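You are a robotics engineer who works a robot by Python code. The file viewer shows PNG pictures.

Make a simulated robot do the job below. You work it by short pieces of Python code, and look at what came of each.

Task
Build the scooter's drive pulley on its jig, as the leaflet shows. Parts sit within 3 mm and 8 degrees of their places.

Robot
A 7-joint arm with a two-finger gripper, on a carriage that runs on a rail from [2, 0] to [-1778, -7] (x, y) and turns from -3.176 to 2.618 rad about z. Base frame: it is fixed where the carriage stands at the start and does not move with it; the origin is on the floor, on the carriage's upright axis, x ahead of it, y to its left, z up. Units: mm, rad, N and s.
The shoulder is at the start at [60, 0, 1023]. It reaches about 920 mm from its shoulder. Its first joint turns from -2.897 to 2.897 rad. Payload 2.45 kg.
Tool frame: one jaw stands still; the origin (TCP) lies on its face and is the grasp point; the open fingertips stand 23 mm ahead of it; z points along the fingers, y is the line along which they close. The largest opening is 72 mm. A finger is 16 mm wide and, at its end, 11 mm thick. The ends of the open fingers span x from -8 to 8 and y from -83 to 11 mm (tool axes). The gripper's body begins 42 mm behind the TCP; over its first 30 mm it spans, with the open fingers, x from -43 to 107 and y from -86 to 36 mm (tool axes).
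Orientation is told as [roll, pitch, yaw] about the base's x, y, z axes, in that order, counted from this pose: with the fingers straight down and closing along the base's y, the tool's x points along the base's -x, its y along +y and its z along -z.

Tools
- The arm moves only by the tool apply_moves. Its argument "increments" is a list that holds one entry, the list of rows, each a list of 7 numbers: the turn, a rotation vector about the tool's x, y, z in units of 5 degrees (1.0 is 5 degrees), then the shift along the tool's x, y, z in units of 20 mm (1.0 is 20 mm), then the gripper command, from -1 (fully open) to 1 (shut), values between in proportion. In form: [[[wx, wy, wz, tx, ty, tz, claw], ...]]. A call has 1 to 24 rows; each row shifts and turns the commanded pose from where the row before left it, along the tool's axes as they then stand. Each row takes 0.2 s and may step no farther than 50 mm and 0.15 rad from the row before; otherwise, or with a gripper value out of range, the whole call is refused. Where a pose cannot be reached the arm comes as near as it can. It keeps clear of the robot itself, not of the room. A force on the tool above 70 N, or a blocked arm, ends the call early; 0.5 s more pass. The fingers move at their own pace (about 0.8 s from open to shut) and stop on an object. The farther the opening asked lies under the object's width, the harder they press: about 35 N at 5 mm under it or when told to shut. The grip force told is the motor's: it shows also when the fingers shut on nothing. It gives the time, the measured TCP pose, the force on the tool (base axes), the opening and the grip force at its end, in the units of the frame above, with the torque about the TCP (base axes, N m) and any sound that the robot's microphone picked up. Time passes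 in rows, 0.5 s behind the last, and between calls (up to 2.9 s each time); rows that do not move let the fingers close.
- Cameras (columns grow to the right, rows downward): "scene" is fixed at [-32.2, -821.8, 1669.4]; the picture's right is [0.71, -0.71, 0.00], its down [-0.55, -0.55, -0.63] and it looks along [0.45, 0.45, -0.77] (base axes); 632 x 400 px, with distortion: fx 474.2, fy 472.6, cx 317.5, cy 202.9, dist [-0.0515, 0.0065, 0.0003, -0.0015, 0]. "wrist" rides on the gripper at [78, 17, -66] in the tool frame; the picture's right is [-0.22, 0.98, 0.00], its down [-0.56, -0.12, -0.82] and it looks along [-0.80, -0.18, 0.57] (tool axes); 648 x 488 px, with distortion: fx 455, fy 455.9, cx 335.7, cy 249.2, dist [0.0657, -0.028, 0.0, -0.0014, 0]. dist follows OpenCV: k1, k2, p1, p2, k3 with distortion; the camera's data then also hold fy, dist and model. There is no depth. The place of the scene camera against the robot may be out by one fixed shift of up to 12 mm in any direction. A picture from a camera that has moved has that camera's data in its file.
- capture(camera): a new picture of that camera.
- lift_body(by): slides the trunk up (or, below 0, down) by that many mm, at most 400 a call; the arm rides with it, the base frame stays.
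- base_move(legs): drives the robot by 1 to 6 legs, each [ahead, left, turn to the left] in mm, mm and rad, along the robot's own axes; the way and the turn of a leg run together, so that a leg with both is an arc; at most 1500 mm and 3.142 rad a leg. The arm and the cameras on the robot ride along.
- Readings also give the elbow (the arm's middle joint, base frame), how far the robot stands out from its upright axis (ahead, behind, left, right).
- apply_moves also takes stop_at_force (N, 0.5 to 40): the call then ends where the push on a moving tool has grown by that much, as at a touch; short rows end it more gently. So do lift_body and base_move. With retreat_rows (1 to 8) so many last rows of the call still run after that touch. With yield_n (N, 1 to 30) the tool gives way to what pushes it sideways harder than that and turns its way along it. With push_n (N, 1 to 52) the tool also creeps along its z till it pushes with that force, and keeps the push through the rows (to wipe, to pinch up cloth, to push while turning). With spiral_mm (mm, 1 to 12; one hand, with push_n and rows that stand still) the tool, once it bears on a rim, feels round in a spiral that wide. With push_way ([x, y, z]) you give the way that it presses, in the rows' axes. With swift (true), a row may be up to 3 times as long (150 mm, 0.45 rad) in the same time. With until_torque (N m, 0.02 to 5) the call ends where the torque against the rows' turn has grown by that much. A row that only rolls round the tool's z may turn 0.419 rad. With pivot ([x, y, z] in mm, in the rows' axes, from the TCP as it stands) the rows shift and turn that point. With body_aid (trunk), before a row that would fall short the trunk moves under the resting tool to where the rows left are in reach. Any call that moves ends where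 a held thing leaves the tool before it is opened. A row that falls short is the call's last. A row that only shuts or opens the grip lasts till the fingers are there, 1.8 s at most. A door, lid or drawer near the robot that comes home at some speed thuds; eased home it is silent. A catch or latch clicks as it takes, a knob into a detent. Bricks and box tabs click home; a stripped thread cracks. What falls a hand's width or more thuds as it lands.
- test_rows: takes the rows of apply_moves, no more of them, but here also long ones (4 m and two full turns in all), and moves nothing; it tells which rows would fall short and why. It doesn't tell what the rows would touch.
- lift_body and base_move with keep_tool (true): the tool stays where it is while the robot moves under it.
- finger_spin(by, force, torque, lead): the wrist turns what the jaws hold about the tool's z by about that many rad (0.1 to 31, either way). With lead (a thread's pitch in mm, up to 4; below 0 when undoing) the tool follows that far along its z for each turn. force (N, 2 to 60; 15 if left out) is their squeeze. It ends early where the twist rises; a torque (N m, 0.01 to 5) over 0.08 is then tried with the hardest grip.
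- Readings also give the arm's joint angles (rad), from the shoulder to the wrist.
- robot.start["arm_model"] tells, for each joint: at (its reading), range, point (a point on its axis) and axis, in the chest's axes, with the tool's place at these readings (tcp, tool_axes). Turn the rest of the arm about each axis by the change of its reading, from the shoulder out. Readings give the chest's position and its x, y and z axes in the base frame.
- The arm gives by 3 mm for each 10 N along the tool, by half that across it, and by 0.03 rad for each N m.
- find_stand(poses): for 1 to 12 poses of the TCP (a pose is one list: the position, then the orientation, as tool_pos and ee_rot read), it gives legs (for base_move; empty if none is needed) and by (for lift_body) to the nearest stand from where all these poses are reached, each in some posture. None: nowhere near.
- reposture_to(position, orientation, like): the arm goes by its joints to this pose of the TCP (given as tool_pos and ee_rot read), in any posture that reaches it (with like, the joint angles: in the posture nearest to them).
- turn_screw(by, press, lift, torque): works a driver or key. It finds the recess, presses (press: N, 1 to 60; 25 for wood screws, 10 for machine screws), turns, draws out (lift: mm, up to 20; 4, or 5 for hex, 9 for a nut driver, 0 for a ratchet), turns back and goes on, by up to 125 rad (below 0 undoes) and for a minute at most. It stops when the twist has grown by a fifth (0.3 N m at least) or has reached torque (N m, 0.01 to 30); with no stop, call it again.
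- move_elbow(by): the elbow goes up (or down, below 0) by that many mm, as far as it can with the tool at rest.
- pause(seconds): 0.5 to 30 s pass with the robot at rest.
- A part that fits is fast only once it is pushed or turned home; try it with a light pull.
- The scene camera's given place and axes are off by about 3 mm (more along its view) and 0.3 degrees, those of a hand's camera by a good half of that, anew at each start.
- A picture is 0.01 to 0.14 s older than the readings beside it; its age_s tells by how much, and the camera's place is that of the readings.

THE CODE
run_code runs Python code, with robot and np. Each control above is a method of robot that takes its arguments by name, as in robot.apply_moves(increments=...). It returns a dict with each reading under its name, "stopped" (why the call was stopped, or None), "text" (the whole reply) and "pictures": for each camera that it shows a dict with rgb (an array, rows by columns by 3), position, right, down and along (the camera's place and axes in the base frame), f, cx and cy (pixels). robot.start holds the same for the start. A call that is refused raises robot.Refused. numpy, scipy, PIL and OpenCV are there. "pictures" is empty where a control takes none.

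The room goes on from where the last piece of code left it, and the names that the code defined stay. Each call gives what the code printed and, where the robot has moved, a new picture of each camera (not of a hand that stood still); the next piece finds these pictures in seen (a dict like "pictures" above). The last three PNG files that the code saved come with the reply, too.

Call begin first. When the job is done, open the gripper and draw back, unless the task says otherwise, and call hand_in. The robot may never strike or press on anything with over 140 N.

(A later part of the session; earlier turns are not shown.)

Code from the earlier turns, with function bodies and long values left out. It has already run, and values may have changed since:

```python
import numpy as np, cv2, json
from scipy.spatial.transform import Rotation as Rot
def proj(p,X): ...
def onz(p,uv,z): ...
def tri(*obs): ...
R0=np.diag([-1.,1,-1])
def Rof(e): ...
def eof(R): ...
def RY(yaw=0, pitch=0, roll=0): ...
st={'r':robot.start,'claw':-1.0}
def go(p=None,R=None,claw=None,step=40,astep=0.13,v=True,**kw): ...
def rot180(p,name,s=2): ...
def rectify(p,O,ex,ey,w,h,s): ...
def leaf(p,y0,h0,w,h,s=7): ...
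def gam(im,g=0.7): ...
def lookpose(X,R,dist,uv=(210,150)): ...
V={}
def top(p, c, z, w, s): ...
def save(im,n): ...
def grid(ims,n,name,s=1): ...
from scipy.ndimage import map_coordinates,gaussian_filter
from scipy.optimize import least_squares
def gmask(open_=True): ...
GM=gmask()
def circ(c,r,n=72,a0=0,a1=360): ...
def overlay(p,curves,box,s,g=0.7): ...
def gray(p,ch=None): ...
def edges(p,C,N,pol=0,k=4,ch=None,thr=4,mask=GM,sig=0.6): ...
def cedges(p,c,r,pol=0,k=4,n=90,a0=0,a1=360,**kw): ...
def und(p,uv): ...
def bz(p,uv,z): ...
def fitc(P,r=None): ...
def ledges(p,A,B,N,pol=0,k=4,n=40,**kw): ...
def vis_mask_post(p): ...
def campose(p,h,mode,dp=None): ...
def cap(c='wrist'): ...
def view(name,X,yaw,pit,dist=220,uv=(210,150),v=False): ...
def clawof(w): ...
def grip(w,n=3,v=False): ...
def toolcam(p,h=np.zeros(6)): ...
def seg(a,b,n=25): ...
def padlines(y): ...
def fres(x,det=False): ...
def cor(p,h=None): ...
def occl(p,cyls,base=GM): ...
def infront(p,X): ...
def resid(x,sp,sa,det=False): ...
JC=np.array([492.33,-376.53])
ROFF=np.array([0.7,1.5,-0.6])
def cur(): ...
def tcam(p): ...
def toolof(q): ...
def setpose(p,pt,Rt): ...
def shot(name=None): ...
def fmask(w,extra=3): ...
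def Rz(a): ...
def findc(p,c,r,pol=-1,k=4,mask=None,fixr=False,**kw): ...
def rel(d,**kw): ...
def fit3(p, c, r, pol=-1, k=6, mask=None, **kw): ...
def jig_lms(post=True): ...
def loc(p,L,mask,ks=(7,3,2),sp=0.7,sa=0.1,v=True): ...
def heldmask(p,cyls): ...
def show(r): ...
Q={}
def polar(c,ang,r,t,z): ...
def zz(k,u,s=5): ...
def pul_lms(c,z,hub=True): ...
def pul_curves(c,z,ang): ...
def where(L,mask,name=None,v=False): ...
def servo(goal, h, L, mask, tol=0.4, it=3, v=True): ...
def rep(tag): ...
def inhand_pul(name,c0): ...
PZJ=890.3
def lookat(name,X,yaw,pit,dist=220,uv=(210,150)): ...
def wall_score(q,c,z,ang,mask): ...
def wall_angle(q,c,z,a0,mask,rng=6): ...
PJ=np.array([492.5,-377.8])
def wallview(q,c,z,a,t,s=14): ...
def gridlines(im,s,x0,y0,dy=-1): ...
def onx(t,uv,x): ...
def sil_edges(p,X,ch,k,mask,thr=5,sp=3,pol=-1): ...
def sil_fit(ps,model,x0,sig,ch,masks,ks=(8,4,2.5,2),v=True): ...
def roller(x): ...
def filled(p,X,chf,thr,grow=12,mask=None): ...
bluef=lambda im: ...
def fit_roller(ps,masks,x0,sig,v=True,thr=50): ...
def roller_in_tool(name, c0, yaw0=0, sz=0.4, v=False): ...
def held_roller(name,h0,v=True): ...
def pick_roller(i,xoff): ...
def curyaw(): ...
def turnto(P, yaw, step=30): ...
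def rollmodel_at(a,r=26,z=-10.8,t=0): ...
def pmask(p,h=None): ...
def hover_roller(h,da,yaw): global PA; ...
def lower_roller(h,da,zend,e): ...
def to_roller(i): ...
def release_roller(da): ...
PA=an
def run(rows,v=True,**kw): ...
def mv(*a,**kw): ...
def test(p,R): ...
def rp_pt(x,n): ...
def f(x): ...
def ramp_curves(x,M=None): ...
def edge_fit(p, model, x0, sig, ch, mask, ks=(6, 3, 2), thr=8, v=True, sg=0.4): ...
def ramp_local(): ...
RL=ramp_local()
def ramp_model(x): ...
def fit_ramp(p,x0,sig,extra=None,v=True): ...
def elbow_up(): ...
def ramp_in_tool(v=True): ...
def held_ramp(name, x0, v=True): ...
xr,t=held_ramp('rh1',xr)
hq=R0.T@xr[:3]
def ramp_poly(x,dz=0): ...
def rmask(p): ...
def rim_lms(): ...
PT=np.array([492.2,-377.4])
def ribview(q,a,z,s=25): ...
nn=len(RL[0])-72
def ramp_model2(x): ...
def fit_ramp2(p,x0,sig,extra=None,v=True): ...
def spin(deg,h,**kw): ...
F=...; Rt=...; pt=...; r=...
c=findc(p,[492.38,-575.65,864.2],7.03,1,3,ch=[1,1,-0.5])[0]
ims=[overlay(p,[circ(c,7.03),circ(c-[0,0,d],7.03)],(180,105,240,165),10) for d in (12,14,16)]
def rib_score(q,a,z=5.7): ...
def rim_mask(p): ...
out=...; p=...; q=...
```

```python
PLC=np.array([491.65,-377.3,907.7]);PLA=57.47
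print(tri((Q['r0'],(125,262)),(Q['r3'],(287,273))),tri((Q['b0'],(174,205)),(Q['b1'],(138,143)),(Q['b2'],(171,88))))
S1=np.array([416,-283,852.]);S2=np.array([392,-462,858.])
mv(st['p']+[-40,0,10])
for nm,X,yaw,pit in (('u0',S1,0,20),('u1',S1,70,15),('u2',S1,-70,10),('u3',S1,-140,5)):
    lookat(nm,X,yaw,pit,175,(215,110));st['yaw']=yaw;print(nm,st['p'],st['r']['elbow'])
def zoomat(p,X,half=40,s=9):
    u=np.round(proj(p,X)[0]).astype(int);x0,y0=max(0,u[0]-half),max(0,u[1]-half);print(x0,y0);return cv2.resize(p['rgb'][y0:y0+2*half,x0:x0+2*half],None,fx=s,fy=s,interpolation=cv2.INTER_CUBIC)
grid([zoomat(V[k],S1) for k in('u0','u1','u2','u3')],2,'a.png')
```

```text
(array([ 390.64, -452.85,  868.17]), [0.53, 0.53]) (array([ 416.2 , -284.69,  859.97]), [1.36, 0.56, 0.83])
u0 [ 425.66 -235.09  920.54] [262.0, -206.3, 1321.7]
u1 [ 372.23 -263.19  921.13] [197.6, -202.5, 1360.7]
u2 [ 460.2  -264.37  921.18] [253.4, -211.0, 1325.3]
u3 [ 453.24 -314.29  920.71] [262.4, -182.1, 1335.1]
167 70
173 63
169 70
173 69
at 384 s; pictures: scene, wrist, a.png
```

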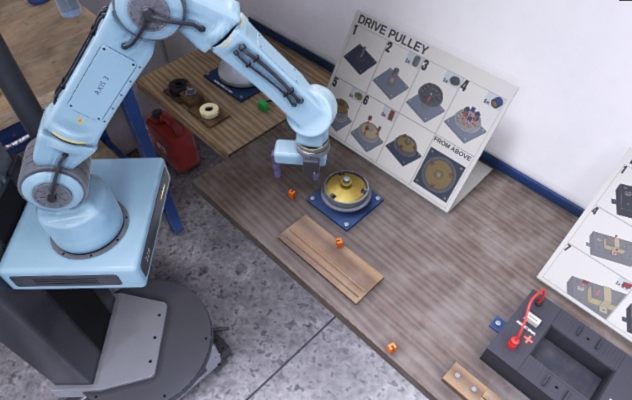

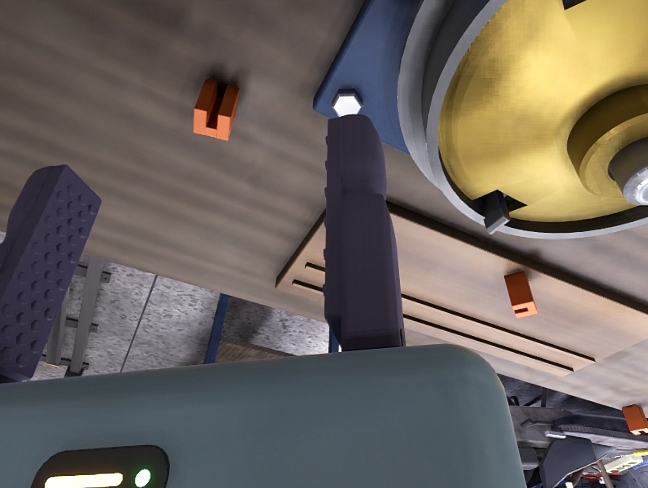

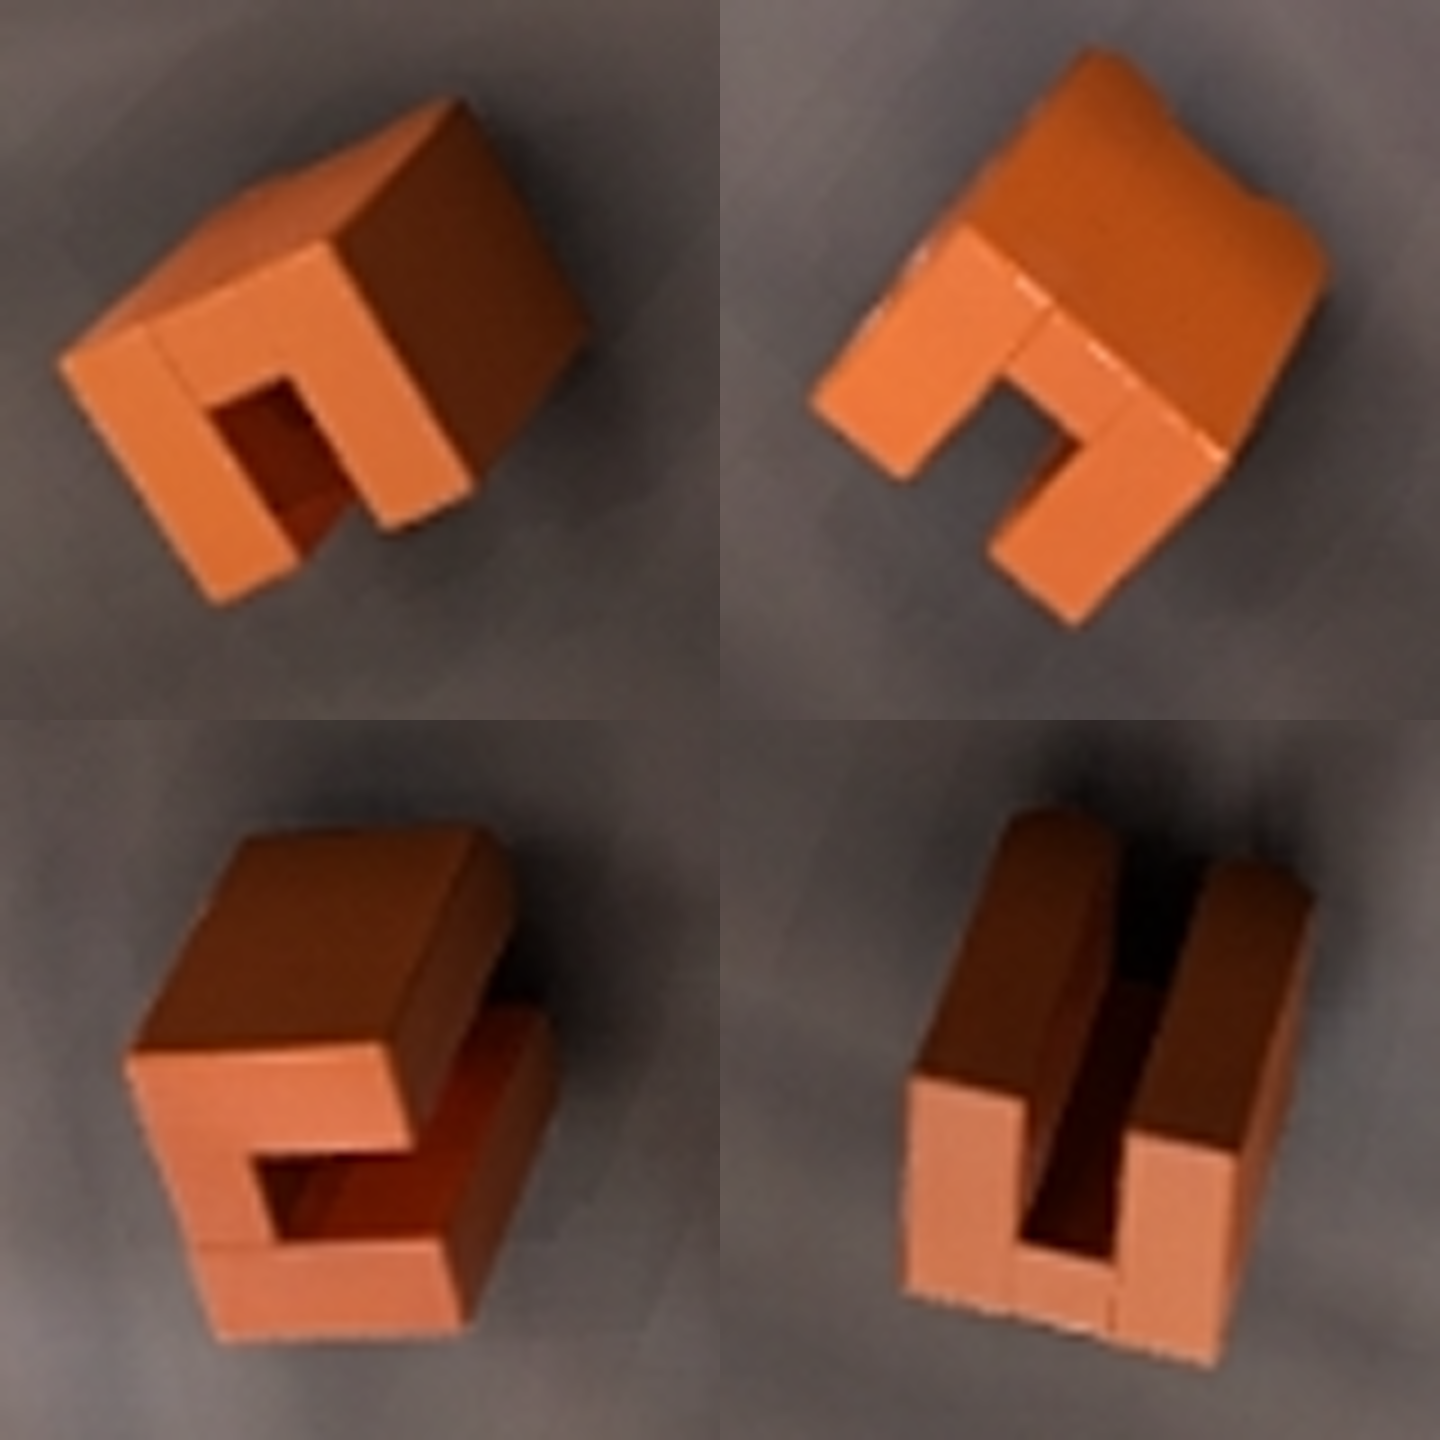

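```python
O2={'u0':(167,70),'u1':(173,63),'u2':(169,70),'u3':(173,69)}
names=['B+','B-','F+o','F+i','F-i','F-o','S+','S-']
P2={'u0':[(326,240),(58,362),(476,491),(387,532),(301,568),(218,607),(290,377),(206,410)],
'u1':[(505,460),(248,224),(356,629),(266,551),(186,482),(88,402),(366,444),(283,375)],
'u2':[(126,334),(219,624),(385,323),(414,429),(440,518),(464,613),(250,436),(279,524)],
'u3':[(184,570),(497,647),(191,355),(303,380),(408,411),(516,436),(297,519),(395,543)]}
def sl_top(d,w,sw,sd): return np.array([[-d/2,w/2,0],[-d/2,-w/2,0],[d/2,w/2,0],[d/2,sw/2,0],[d/2,-sw/2,0],[d/2,-w/2,0],[d/2-sd,sw/2,0],[d/2-sd,-sw/2,0]])
def f(x):
    out=[]
    for i,k in enumerate(P2):
        X=sl_top(*x[4:8])@Rz(x[3]).T+x[:3]+x[8+3*i:11+3*i];U=(np.array(P2[k])+.5)/9-.5+O2[k];out.append((proj(V[k],X)-U).ravel()/0.4)
    return np.concatenate(out+[x[8:]/0.7])
o=least_squares(f,np.r_[416,-284,860,20,11,12,4,7,np.zeros(12)]);print(o.x,o.fun.std());SX=o.x.copy()
def faceview(k,i,which,s=30):
    c=SX[:3]+SX[8+3*i:11+3*i];M=Rz(SX[3]);d,w=SX[4:6]
    if which=='front': im=rectify(V[k],c+M@[d/2,-10,2],M[:,1],[0,0,-1],20,26,s)
    elif which=='back': im=rectify(V[k],c+M@[-d/2,-10,2],M[:,1],[0,0,-1],20,26,s)
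    else: im=rectify(V[k],c+M@[-10,w/2,2],M[:,0],[0,0,-1],20,26,s)
    return gridlines(gam(im,0.5),s,-10,2)
grid([faceview('u3',3,'front'),faceview('u1',1,'back'),faceview('u2',2,'side')],3,'a.png')
```

```text
[ 415.45 -283.87  860.26   11.88   10.12   12.15    3.79    6.44   -0.1
   -0.13    0.39    0.17    0.24   -0.09   -0.24    0.14   -0.16    0.18
   -0.26   -0.14] 0.5215204299033619
at 384 s; pictures: a.png
```

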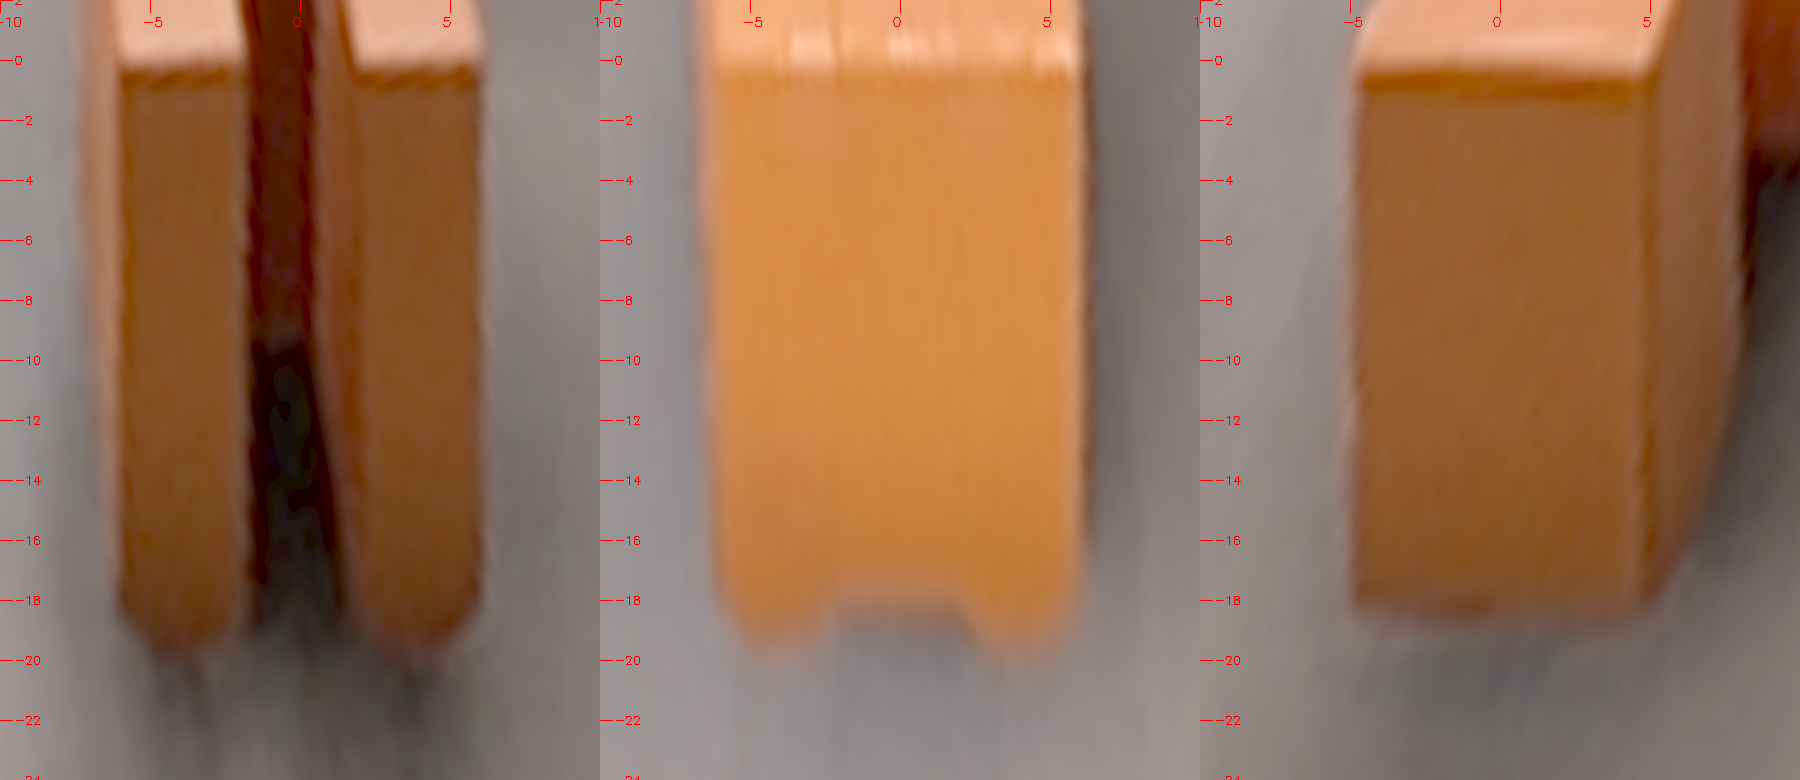

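```python
def slider_local():
    top=[(-5,-6),(5,-6),(5,-1.95),(-1.5,-1.95),(-1.5,1.95),(5,1.95),(5,6),(-5,6)];P=[];T=[]
    def add(A,B,d=0.6,m=0.9):
        A=np.array(A,float);B=np.array(B,float);L=np.linalg.norm(B-A)
        for s in np.arange(m,L-m+.01,d):P.append(A+(B-A)*s/L);T.append((B-A)/L)
    for i in range(8):
        add([*top[i],0],[*top[(i+1)%8],0])
        if i not in(3,4): add([*top[i],0],[*top[i],-18.2],0.9,1.2)
    return np.array(P),np.array(T)
SLP,SLT=slider_local()
SBOX=[([-5,-6,-19],[5,-1.95,0]),([-5,1.95,-19],[5,6,0]),([-5,-2.2,-18],[-1.5,2.2,0])]
def slM(x): return Rot.from_rotvec(np.radians([x[4],x[5],0])).as_matrix()@Rz(x[3])
def slider_hull(x):
    return np.array([[a,b*w,z] for a in(-5,5) for b in(-1,1) for w,z in((6,0),(6,-18.3),(4.9,-20))])@slM(x).T+x[:3]
def slider_pts(x,p=None):
    M=slM(x);ok=np.ones(len(SLP),bool)
    if p is not None:
        o=M.T@(p['position']-x[:3]);d=o-SLP
        for lo,hi in SBOX:
            t1=(np.array(lo)+.08-SLP)/d;t2=(np.array(hi)-.08-SLP)/d;tn=np.minimum(t1,t2).max(1);tf=np.maximum(t1,t2).min(1);ok&=~((tn<tf)&(tf>0))
    return SLP@M.T+x[:3],SLT@M.T,ok
orf=lambda im:400*(im[...,0]-im[...,1])/(im[...,0]+im[...,1]+20)
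def fit_slider(p,x0,sig,mask=None,coarse=True,v=True,ks=(3,2,1.5),thr=62):
    if mask is None:mask=fmask(p['w'],2)
    x0=np.array(x0,float);sig=np.array(sig,float);x=x0.copy()
    if coarse: x=sil_fit([filled(p,slider_hull(x0),orf,thr,grow=18,mask=mask)],slider_hull,x0,sig*[1,1,.5,1,.2,.2],None,[mask],ks=(16,8,4,3),v=False)
    G=[gaussian_filter(p['rgb'][...,c].astype(float),0.5) for c in range(3)]
    for k in ks:
        P,T,ok=slider_pts(x,p);uv=proj(p,P);ut=proj(p,P+0.2*T)-uv;n=np.c_[ut[:,1],-ut[:,0]];n/=np.linalg.norm(n,axis=1)[:,None];ts=np.arange(-k,k+.01,0.1);I=[];U=[]
        for i in np.nonzero(ok)[0]:
            u,m=uv[i],n[i]
            if not(k+1<u[0]<646-k and k+1<u[1]<486-k) or mask[int(u[1]),int(u[0])]:continue
            Pp=u+ts[:,None]*m;d=np.sqrt(sum((map_coordinates(g,[Pp[:,1]+.5*m[1],Pp[:,0]+.5*m[0]],order=1)-map_coordinates(g,[Pp[:,1]-.5*m[1],Pp[:,0]-.5*m[0]],order=1))**2 for g in G));j=d.argmax()
            if d[j]<11 or j<3 or j>len(ts)-4:continue
            lo=max(0,j-8);hi=min(len(ts),j+9);w=np.clip(d[lo:hi]-0.6*d[j],0,None);U.append(u+m*(w@ts[lo:hi])/w.sum());I.append(i)
        U=np.array(U);f=lambda x:np.r_[((U-proj(p,slider_pts(x)[0][I]))*n[I]).sum(1)/0.6,(x-x0)/sig]
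        o=least_squares(f,x,loss='cauchy',x_scale=np.minimum(sig,1));x=o.x
    if v:print('  slider',x,'n',len(I),'med px',(np.median(abs(o.fun))*0.6).round(2))
    return x
def slover(p,x,half=50,s=6):
    u=np.round(proj(p,x[:3]-[0,0,8])[0]).astype(int);x0,y0=min(648-2*half,max(0,u[0]-half)),max(0,u[1]-half);P,T,ok=slider_pts(x,p);return overlay(p,[P[:0],P[ok]][1:]*2,(x0,y0,x0+2*half,y0+2*half),s,1.0)
for k in P2: fit_slider(V[k],[*SX[:4],0,0],[3,3,3,10,.1,.1])
mv(st['p']+[0,0,50]);mv(st['p'],RY(-140));st['yaw']=-140.;turnto([400,-420,960],-60)
S2=np.array([390.6,-454,858.]);S3=np.array([293,-677,852.])
lookat('v0',S2,-50,5,185,(215,110));lookat('v1',S2,30,10,185,(215,110))
lookat('w0',S3,30,5,185,(215,110));show(st['r']);lookat('w1',S3,-40,0,185,(215,110));st['yaw']=-40.;show(st['r'])
grid([zoomat(V[k],X) for k,X in(('v0',S2),('v1',S2),('w0',S3),('w1',S3))],2,'a.png')
```

```text
slider [ 414.74 -283.14  862.66   11.64   -0.03    0.01] n 133 med px 0.18
  slider [ 413.52 -284.5   864.09   12.81    0.06    0.01] n 134 med px 0.17
  slider [ 415.53 -283.01  861.31   11.96   -0.02   -0.01] n 141 med px 0.18
  slider [ 416.64 -284.07  861.42   12.06   -0.01   -0.  ] n 143 med px 0.17
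t 394.1 pos [ 256.8 -640.1  926.8] rot [ 0.2  5.  30.3] F [0.08, -0.56, 0.22] M [-0.02, 0.01, 0.01] w 71.6 g 0.1 stop  q [ 0.66  0.92  0.4   1.23 -0.82  1.26 -1.8 ]
t 396.9 pos [ 312.6 -624.5  923.6] rot [  0.3   0.1 -40. ] F [0.11, -0.4, 0.1] M [0.0, -0.05, -0.01] w 71.6 g 0.2 stop  q [ 0.5   0.92  0.22  1.18 -0.55  1.25 -0.66]
166 67
171 66
176 70
167 72
at 397 s; pictures: scene, wrist, a.png
```

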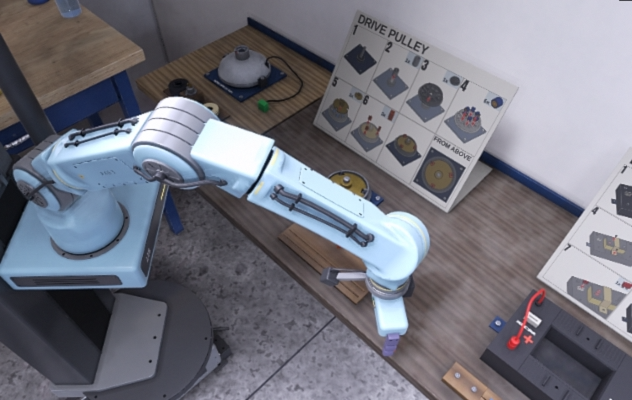

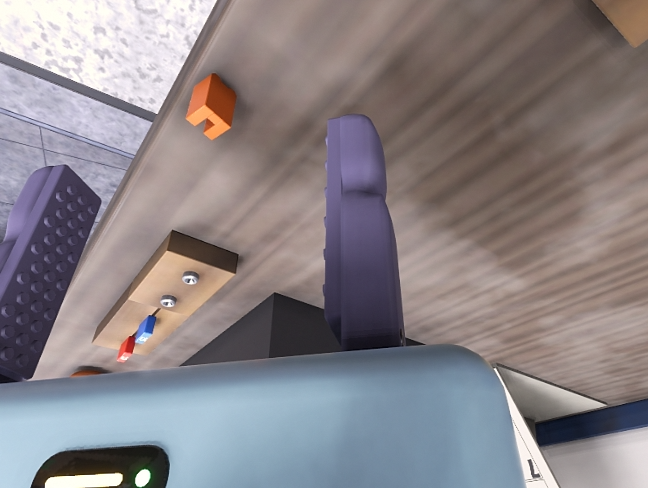

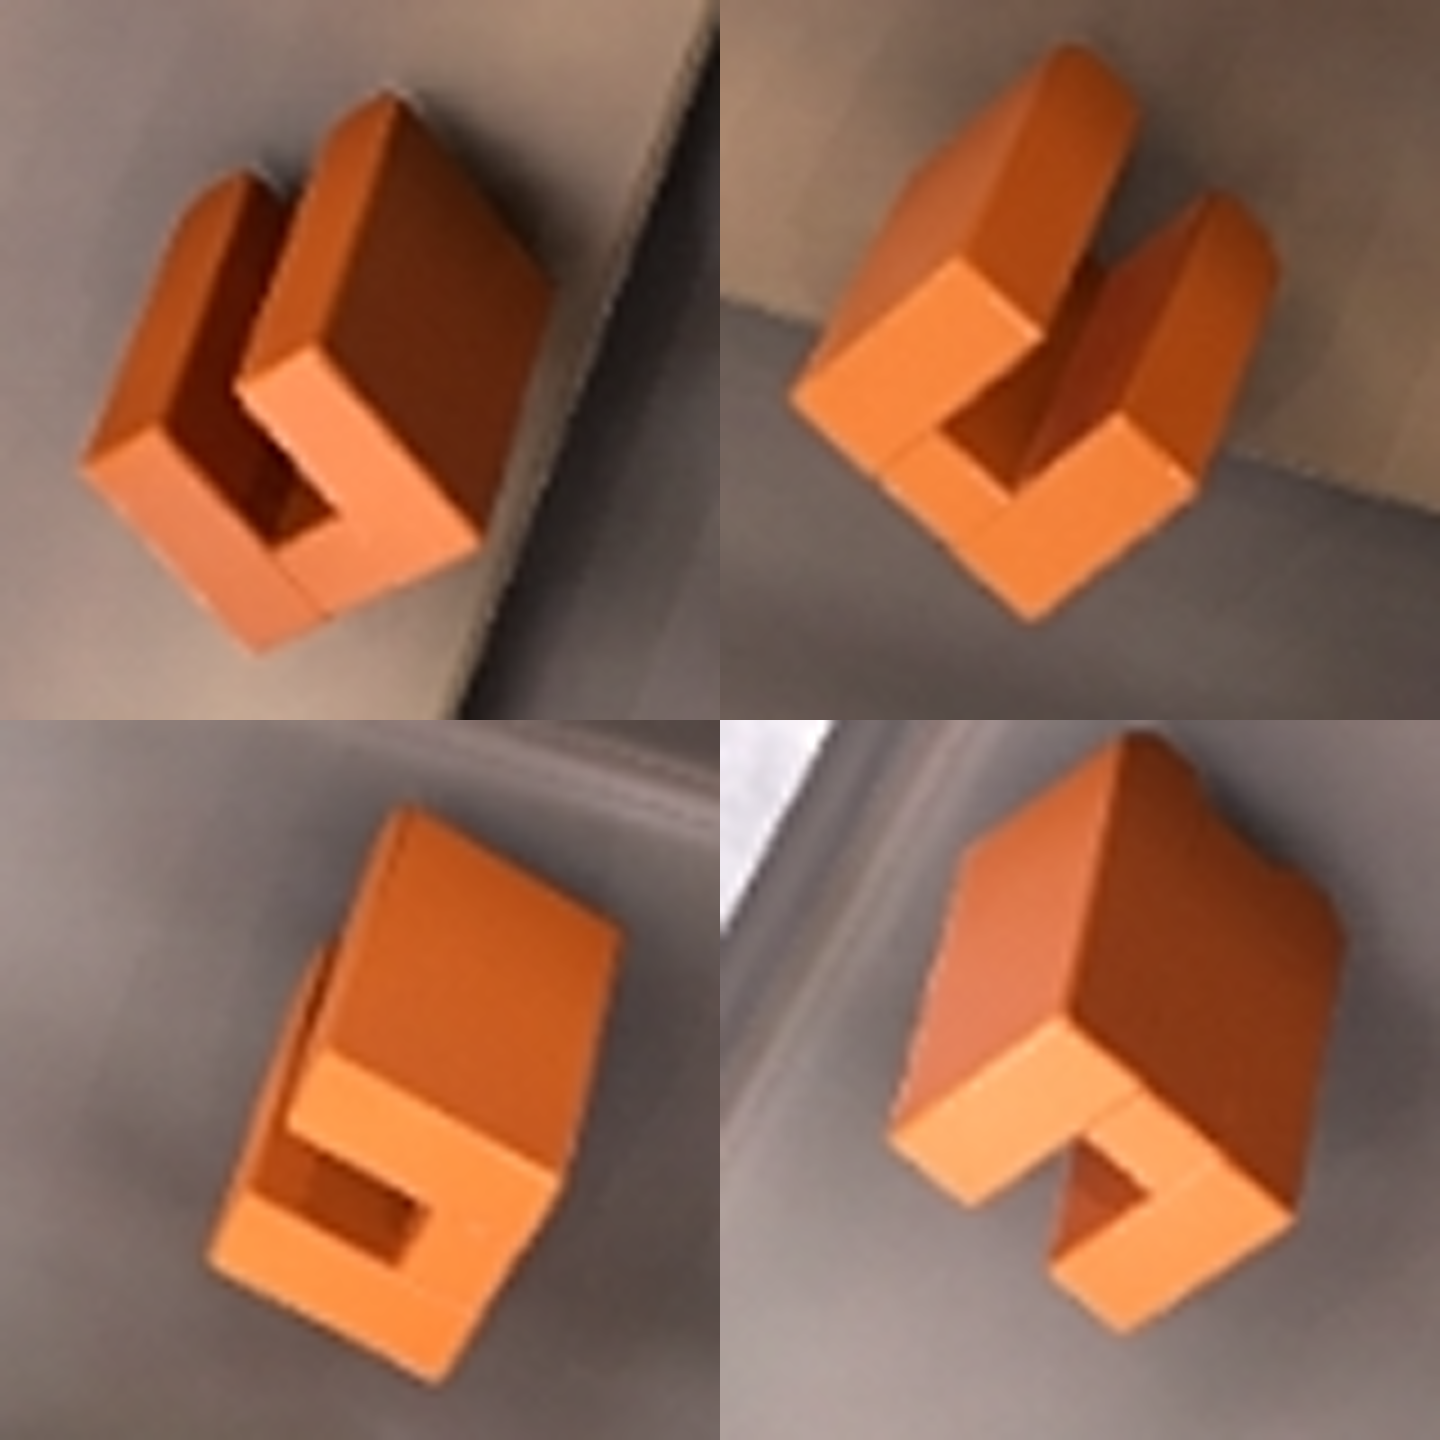

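```python
O3={'v0':(166,67),'v1':(171,66),'w0':(176,70),'w1':(167,72)}
P3={'v0':[(258,656),(484,545),(78,467),(156,422),(238,389),(314,343),(275,550),(338,516)],
'v1':[(68,400),(310,625),(237,255),(324,332),(400,410),(478,489),(221,428),(295,497)],
'w0':[(436,666),(561,458),(207,536),(246,470),(286,402),(331,327),(397,549),(433,487)],
'w1':[(577,499),(343,292),(402,617),(326,552),(251,488),(168,419),(428,474),(361,416)]}
SL={1:np.r_[SX[:4],0,0]}
for n,ks_,x0 in ((2,('v0','v1'),[390,-454,866,155]),(3,('w0','w1'),[293,-677,860,280])):
    def f(x):
        out=[]
        for i,k in enumerate(ks_):
            X=sl_top(*SX[4:8])@Rz(x[3]).T+x[:3]+x[4+3*i:7+3*i];U=(np.array(P3[k])+.5)/9-.5+O3[k];out.append((proj(V[k],X)-U).ravel()/0.4)
        return np.concatenate(out+[x[4:]/0.7])
    o=least_squares(f,np.r_[x0,np.zeros(6)]);print(o.x,o.fun.std());SL[n]=np.r_[o.x[:4],0,0]
SL[2][2]=866.25;SL[3][2]=860.25
def pick_slider(n,opt):
    x=SL[n].copy();yaw=x[3]-180 if opt=='A' else x[3]
    while yaw>100:yaw-=360
    R=RY(yaw);want=np.array([0,-7.5,16.0]);c=x[:3].copy()
    mv([st['p'][0],st['p'][1],max(st['p'][2],965)],step=25);grip(21,n=2)
    turnto(np.r_[(c-R@want)[:2],965],yaw);mv(c+[0,0,13]-R@want,step=15,tail=1)
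    def meas():
        p=shot('sp');pt,Rt=toolof(p);y=fit_slider(p,x,[3,3,0.15,4,.05,.05],v=False);return Rt.T@(y[:3]-pt),y,p,y[3]-np.degrees(eof(Rt))[2]
    for it in range(3):
        h,y,p,ra=meas();e=h-(want+[0,0,13]);da=(ra+90)%180-90;print('  hover err',e,'ang',da.round(1));x[[0,1,3]]=y[[0,1,3]]
        if (np.hypot(*e[:2])<0.7 and abs(da)<1.5) or it==2:break
        if abs(da)>1.0:spin(da,want);R=st['R']
        rel(R@e*0.8,tail=1)
    save(slover(p,y),'c.png')
    r=rel(R@(h-want)*[.6,.6,1],step=3,stop_at_force=3,tail=1);assert not r['stopped']
    want2=np.array([0,-7.2,16.0])
    for it in range(3):
        h,y,p,ra=meas();e=h-want2;print('  down err',e)
        if (abs(e[0])<0.9 and -0.7<e[1]<0.7 and abs(e[2])<0.8) or it==2:break
        rel(R@e*0.7,tail=1)
    grip(15,n=2);grip(0,n=4,v=True)
    rel([0,0,6],step=3);rel([0,0,30],step=15,tail=1)
    p=shot('sh');t=setpose(p,np.zeros(3),R0);x0=np.r_[R0@[h[0],-6.35,h[2]],180 if opt=='A' else 0,0,0]
    y=fit_slider(t,x0,[1.5,1,0.15,1,1,2],coarse=False,ks=(4,2,1.5));save(slover(t,y,60,8),'a.png')
    return y
ys=pick_slider(2,'A')
```

```text
[ 389.4  -455.01  868.05  145.79    0.2     0.41   -0.09   -0.2    -0.41
    0.09] 0.6983777383417857
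[ 293.46 -674.54  860.11  252.53   -0.12   -0.32   -0.      0.12    0.32
    0.  ] 0.6583588728501912
  hover err [ 2.86 -1.4  -4.8 ] ang 0.1
  hover err [ 1.21 -0.16 -0.47] ang 0.2
  hover err [-0.05 -0.38 -0.42] ang 0.2
  down err [-0.82  0.2   2.35]
  down err [-0.63 -0.88  0.34]
  down err [-0.12 -0.08  0.17]
t 407.8 pos [ 391.7 -448.4  884. ] rot [  0.2   0.4 -34.3] F [0.04, -0.25, 0.12] M [-0.03, -0.01, 0.01] w 11.3 g 34.4 stop  q [ 0.28  0.76  0.26  1.71 -0.48  0.83 -0.26]
  slider [  0.18  -6.   -16.21 180.33   0.44  -0.31] n 71 med px 0.2
at 409 s; pictures: scene, wrist, c.png, a.png
```

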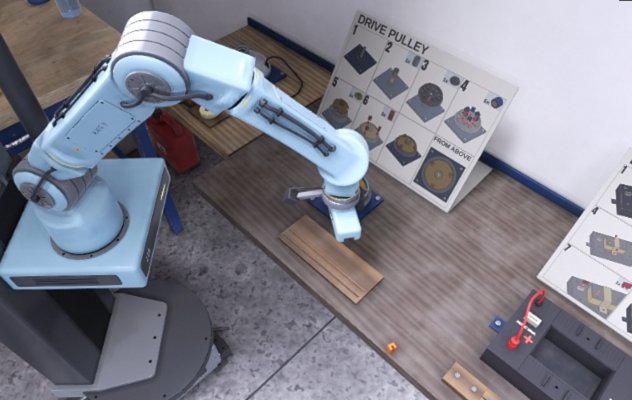

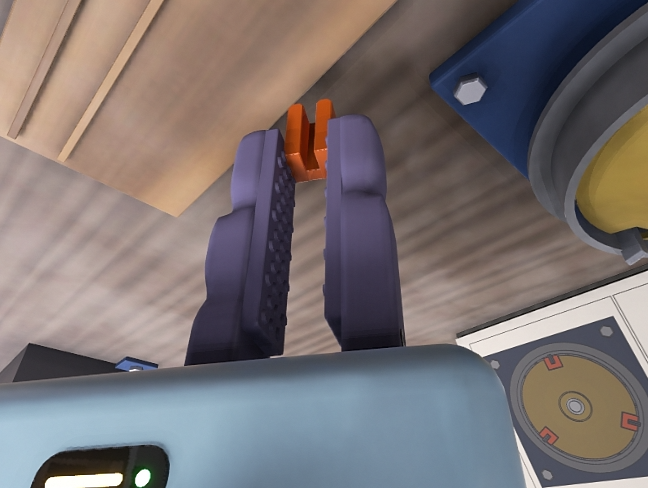

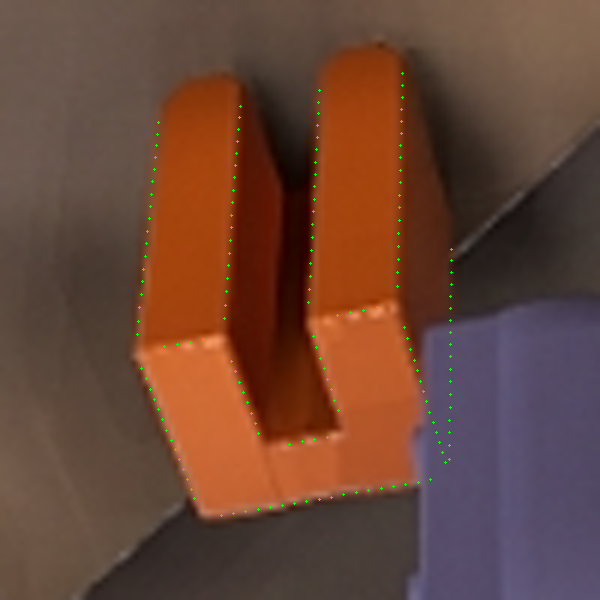

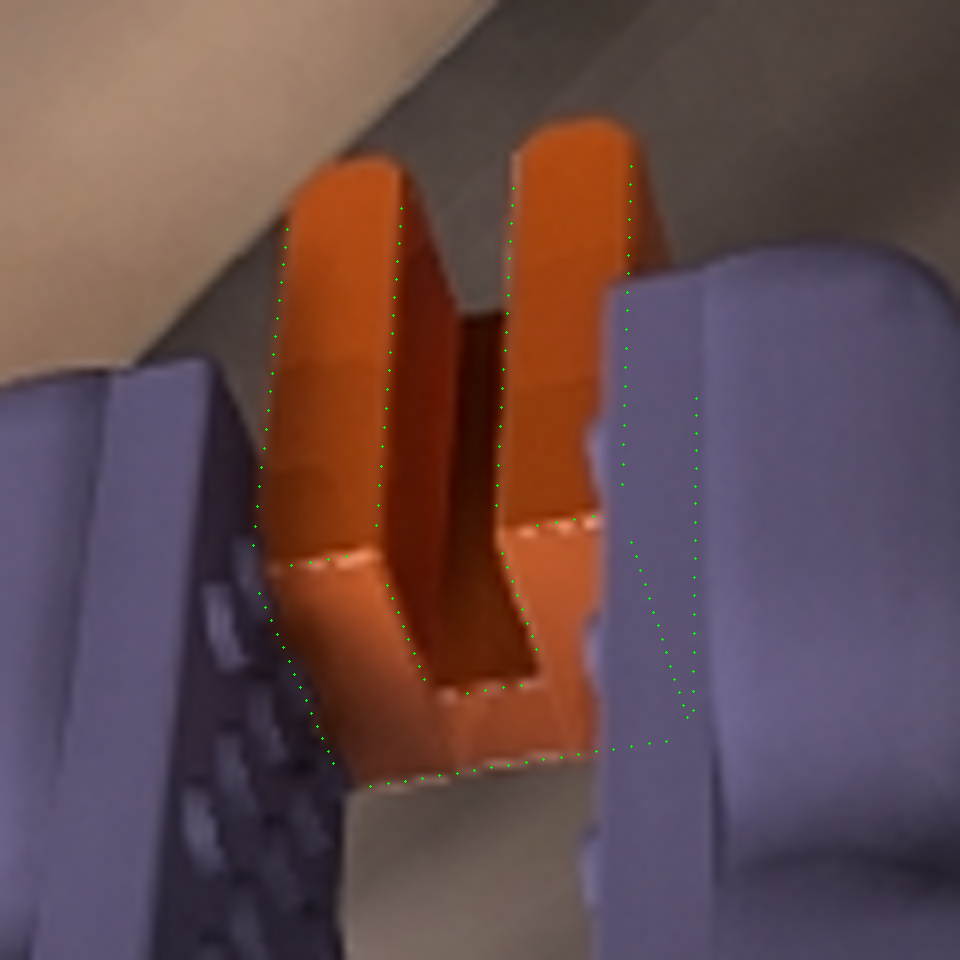

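```python
p=V['sp'];pt,Rt=toolof(p);print('blend',pt,'read',p['tp']+ROFF,'cmd',p['cp']);print(fit_slider(p,SL[2],[3,3,0.15,4,.05,.05]))
print(st['r']['chest position'])
t=setpose(V['sh'],np.zeros(3),R0)
for z in (14,15,16,17,18):
    x0=ys.copy();d=ys[:3]-t['position'];x0[:3]=t['position']+d*(-z-t['position'][2])/d[2]
    y=fit_slider(t,x0,[1.5,1,0.02,1,1,2],coarse=False,ks=(2,1.5))
y=fit_slider(t,ys,[3,3,3,1,1,2],coarse=False,ks=(2,1.5))
```

```text
blend [ 392.02 -448.62  884.6 ] read [ 391.7 -448.4  884.1] cmd [ 390.7  -449.18  885.  ]
  slider [ 387.97 -454.65  868.39  145.59   -0.01   -0.  ] n 107 med px 0.19
[ 387.97 -454.65  868.39  145.59   -0.01   -0.  ]
[-0.9, 0.2, 1019.3]
  slider [ -2.07  -5.2  -14.   182.32   0.67  -1.07] n 69 med px 0.25
  slider [ -1.    -5.55 -15.   181.65   0.6   -0.51] n 69 med px 0.2
  slider [  0.02  -5.91 -16.   180.73   0.47  -0.24] n 69 med px 0.2
  slider [  1.01  -6.24 -17.   180.31   0.32  -0.12] n 69 med px 0.16
  slider [  1.99  -6.55 -18.   180.07   0.11  -0.11] n 69 med px 0.17
  slider [  1.21  -6.31 -17.21 180.26   0.28  -0.14] n 69 med px 0.19
at 409 s; pictures: none, as the robot has not moved
```

```python
def slide_along(ys,t,z):
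    x0=ys.copy();d=ys[:3]-t['position'];x0[:3]=t['position']+d*(-z-t['position'][2])/d[2];return x0
ys=slide_along(ys,t,16.8);ys[3:]=[180.3,0.3,-0.1]
SDONE=[]
def smask(p):
    m=rim_mask(p)
    if st.get('ys') is not None: cv2.fillConvexPoly(m,cv2.convexHull(proj(setpose(p,np.zeros(3),R0),slider_hull(st['ys'])).astype('i4')),1)
    for a in SDONE: cv2.fillConvexPoly(m,cv2.convexHull(proj(p,slider_hull([*polar(PJ,a,39.8,0,PZJ+9.4),a,0,0])).astype('i4')),1)
    return cv2.dilate(m,np.ones((5,5),'u1'))
def feet(ys): return R0.T@(ys[:3]+slM(ys)@[0,0,-20])
def RIM(): 
    L=pul_lms(PJ,PZJ,False)
    for l in L:l['n']=180;l['sg']=0.4
    return L
def slstate(a,v=True,plate=False):
    pt,Rt=where(RIM(),smask,'sl');c=Rz(a).T@(pt+Rt@hs-[*PJ,PZJ]);q=st['q']
    if v:print('  feet (r,t,z)',c,'yaw err',((st['ys'][3]+np.degrees(eof(Rt))[2]-a+180)%360-180).round(2),'F(r,t,z)',Rz(a).T@np.array(st['r'].get('mean force',st['r']['wrist_force'])))
    if plate:
        m=occl(q,[(JC,8,908,919)],GM*0);cv2.fillConvexPoly(m,cv2.convexHull(proj(setpose(q,np.zeros(3),R0),slider_hull(st['ys'])).astype('i4')),1)
        x=fit_ramp2(q,[*PLC,PLA,0,0],[1,1,.2,1,.2,.2],extra=m,v=False);print('  plate offset (r,t)',(Rz(a).T@(x[:3]-[*PJ,0]))[:2],'ang',x[3].round(2))
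    return c
def over_rib(ys,da,yaw0):
    global hs
    st['ys']=ys;hs=feet(ys);a=PA+da;yaw=a-ys[3]
    yaw+=360*round((yaw0-yaw)/360);R=RY(yaw)
    mv([st['p'][0],st['p'][1],985],step=25)
    turnto(np.r_[(polar(PJ,a,38.8,0,0)-R@hs)[:2],985],yaw);mv(polar(PJ,a,38.8,0,PZJ+17)-R@hs,step=15,tail=1)
    servo(polar(PJ,a,38.8,0,PZJ+8.5),hs,RIM(),smask,tol=0.6,it=3);c=slstate(a,plate=True)
    q=st['q'];save(overlay(q,pul_curves(PJ,PZJ,PA)[::2],(200,20,440,220),6),'a.png');return a,c
a,c=over_rib(ys,0,0)
```

```text
servo err [-1.22  0.35 -7.54] rot [0.29 0.07 0.08]
  servo err [-0.22 -0.6  -1.37] rot [0.21 0.04 0.07]
  servo err [0.5  0.16 0.7 ] rot [0.27 0.03 0.1 ]
  feet (r,t,z) [39.29  0.18  7.8 ] yaw err 0.1 F(r,t,z) [-0.18  0.22 -0.11]
  plate offset (r,t) [ 0.97 -0.38] ang 57.44
at 414 s; pictures: scene, wrist, a.png
```

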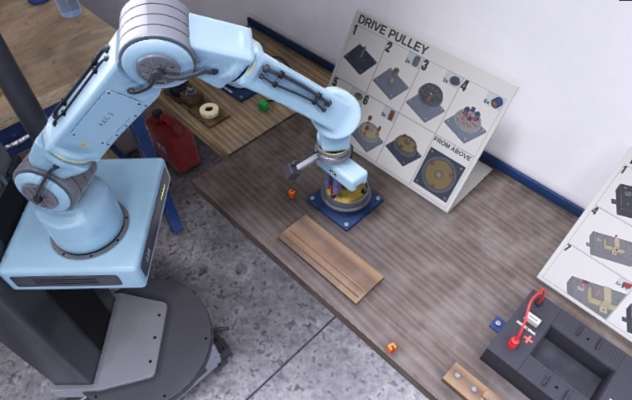

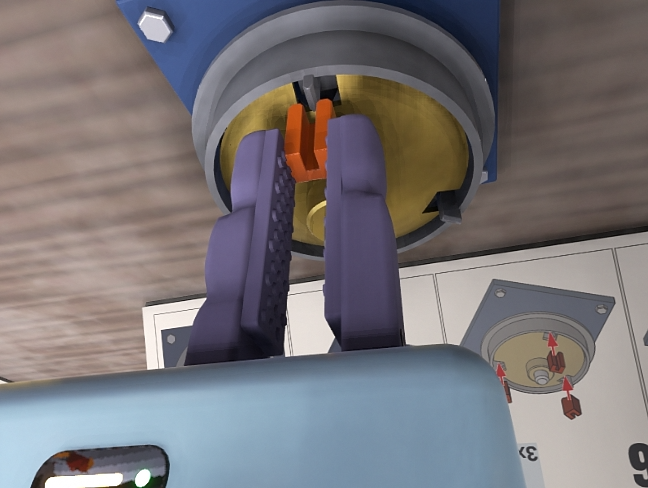

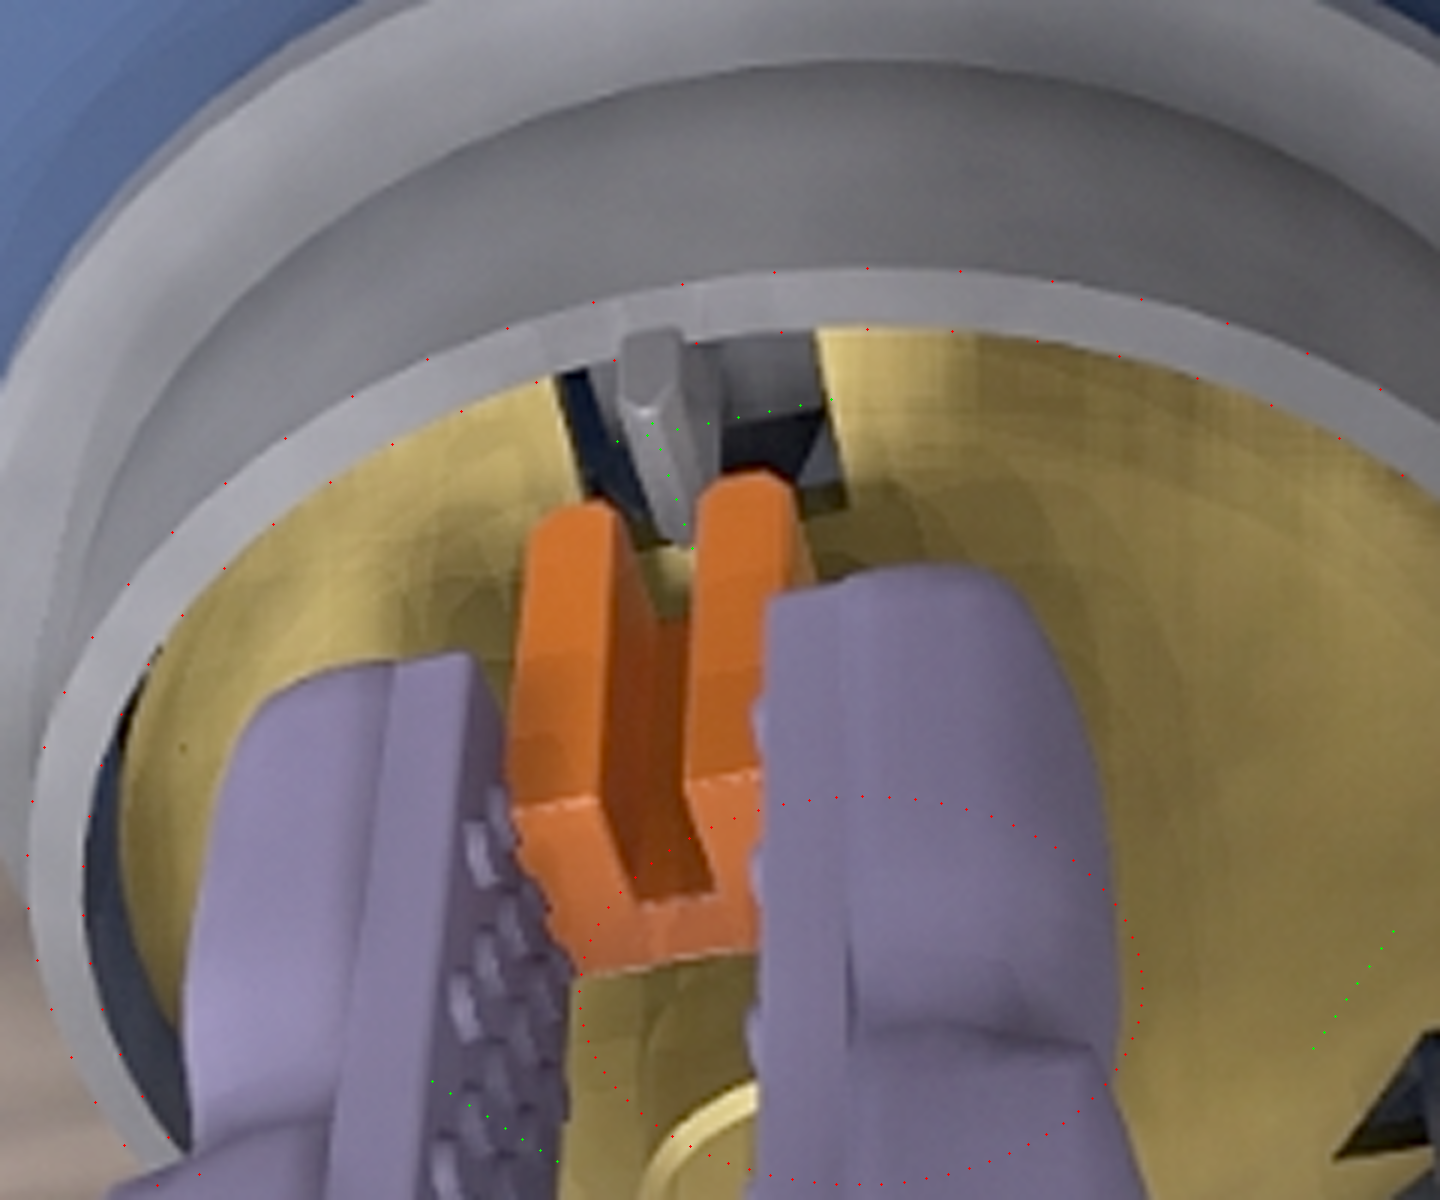

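```python
def rt(a,d,**kw): return rel(Rz(a)@np.array(d,float),**kw)
r=rt(a,[-0.3,-c[1]*0.5,1.5-c[2]],step=1.0,stop_at_force=4,tail=3,v=True);c=slstate(a,plate=True)
if not r['stopped']:
    for it in range(4):
        r=rt(a,[np.clip(40.7-c[0],-0.8,0.8),-c[1]*0.5,(1.5-c[2])*0.6],tail=3);c=slstate(a,plate=True)
        if c[0]>40.1 or (Rz(a).T@np.array(r['mean force']))[0]<-1.2:break
q=st['q'];save(overlay(q,pul_curves(PJ,PZJ,PA)[::2],(240,50,400,200),8),'a.png')
```

```text
t 416.4 pos [ 453.5 -369.3  929.6] rot [ 0.2  0.1 -2.8] F [-0.22, -0.18, -0.18] M [-0.01, 0.02, 0.03] w 11.3 g 34.9 stop  q [ 0.2   0.68  0.41  1.73 -0.6   0.94 -0.58]
  feet (r,t,z) [38.47 -0.16  1.93] yaw err 0.08 F(r,t,z) [ 0.21  0.19 -0.18]
  plate offset (r,t) [ 0.92 -0.39] ang 57.43
  feet (r,t,z) [39.82 -0.05  0.96] yaw err 0.07 F(r,t,z) [-0.33  0.08  0.11]
  plate offset (r,t) [ 0.94 -0.33] ang 57.41
  feet (r,t,z) [39.75 -0.05  2.  ] yaw err 0.04 F(r,t,z) [-0.07 -0.17  0.46]
  plate offset (r,t) [ 0.84 -0.35] ang 57.4
  feet (r,t,z) [40.3  -0.07  2.13] yaw err 0.08 F(r,t,z) [-0.72 -0.34 -0.02]
  plate offset (r,t) [ 0.31 -0.34] ang 57.41
at 419 s; pictures: scene, wrist, a.png
```

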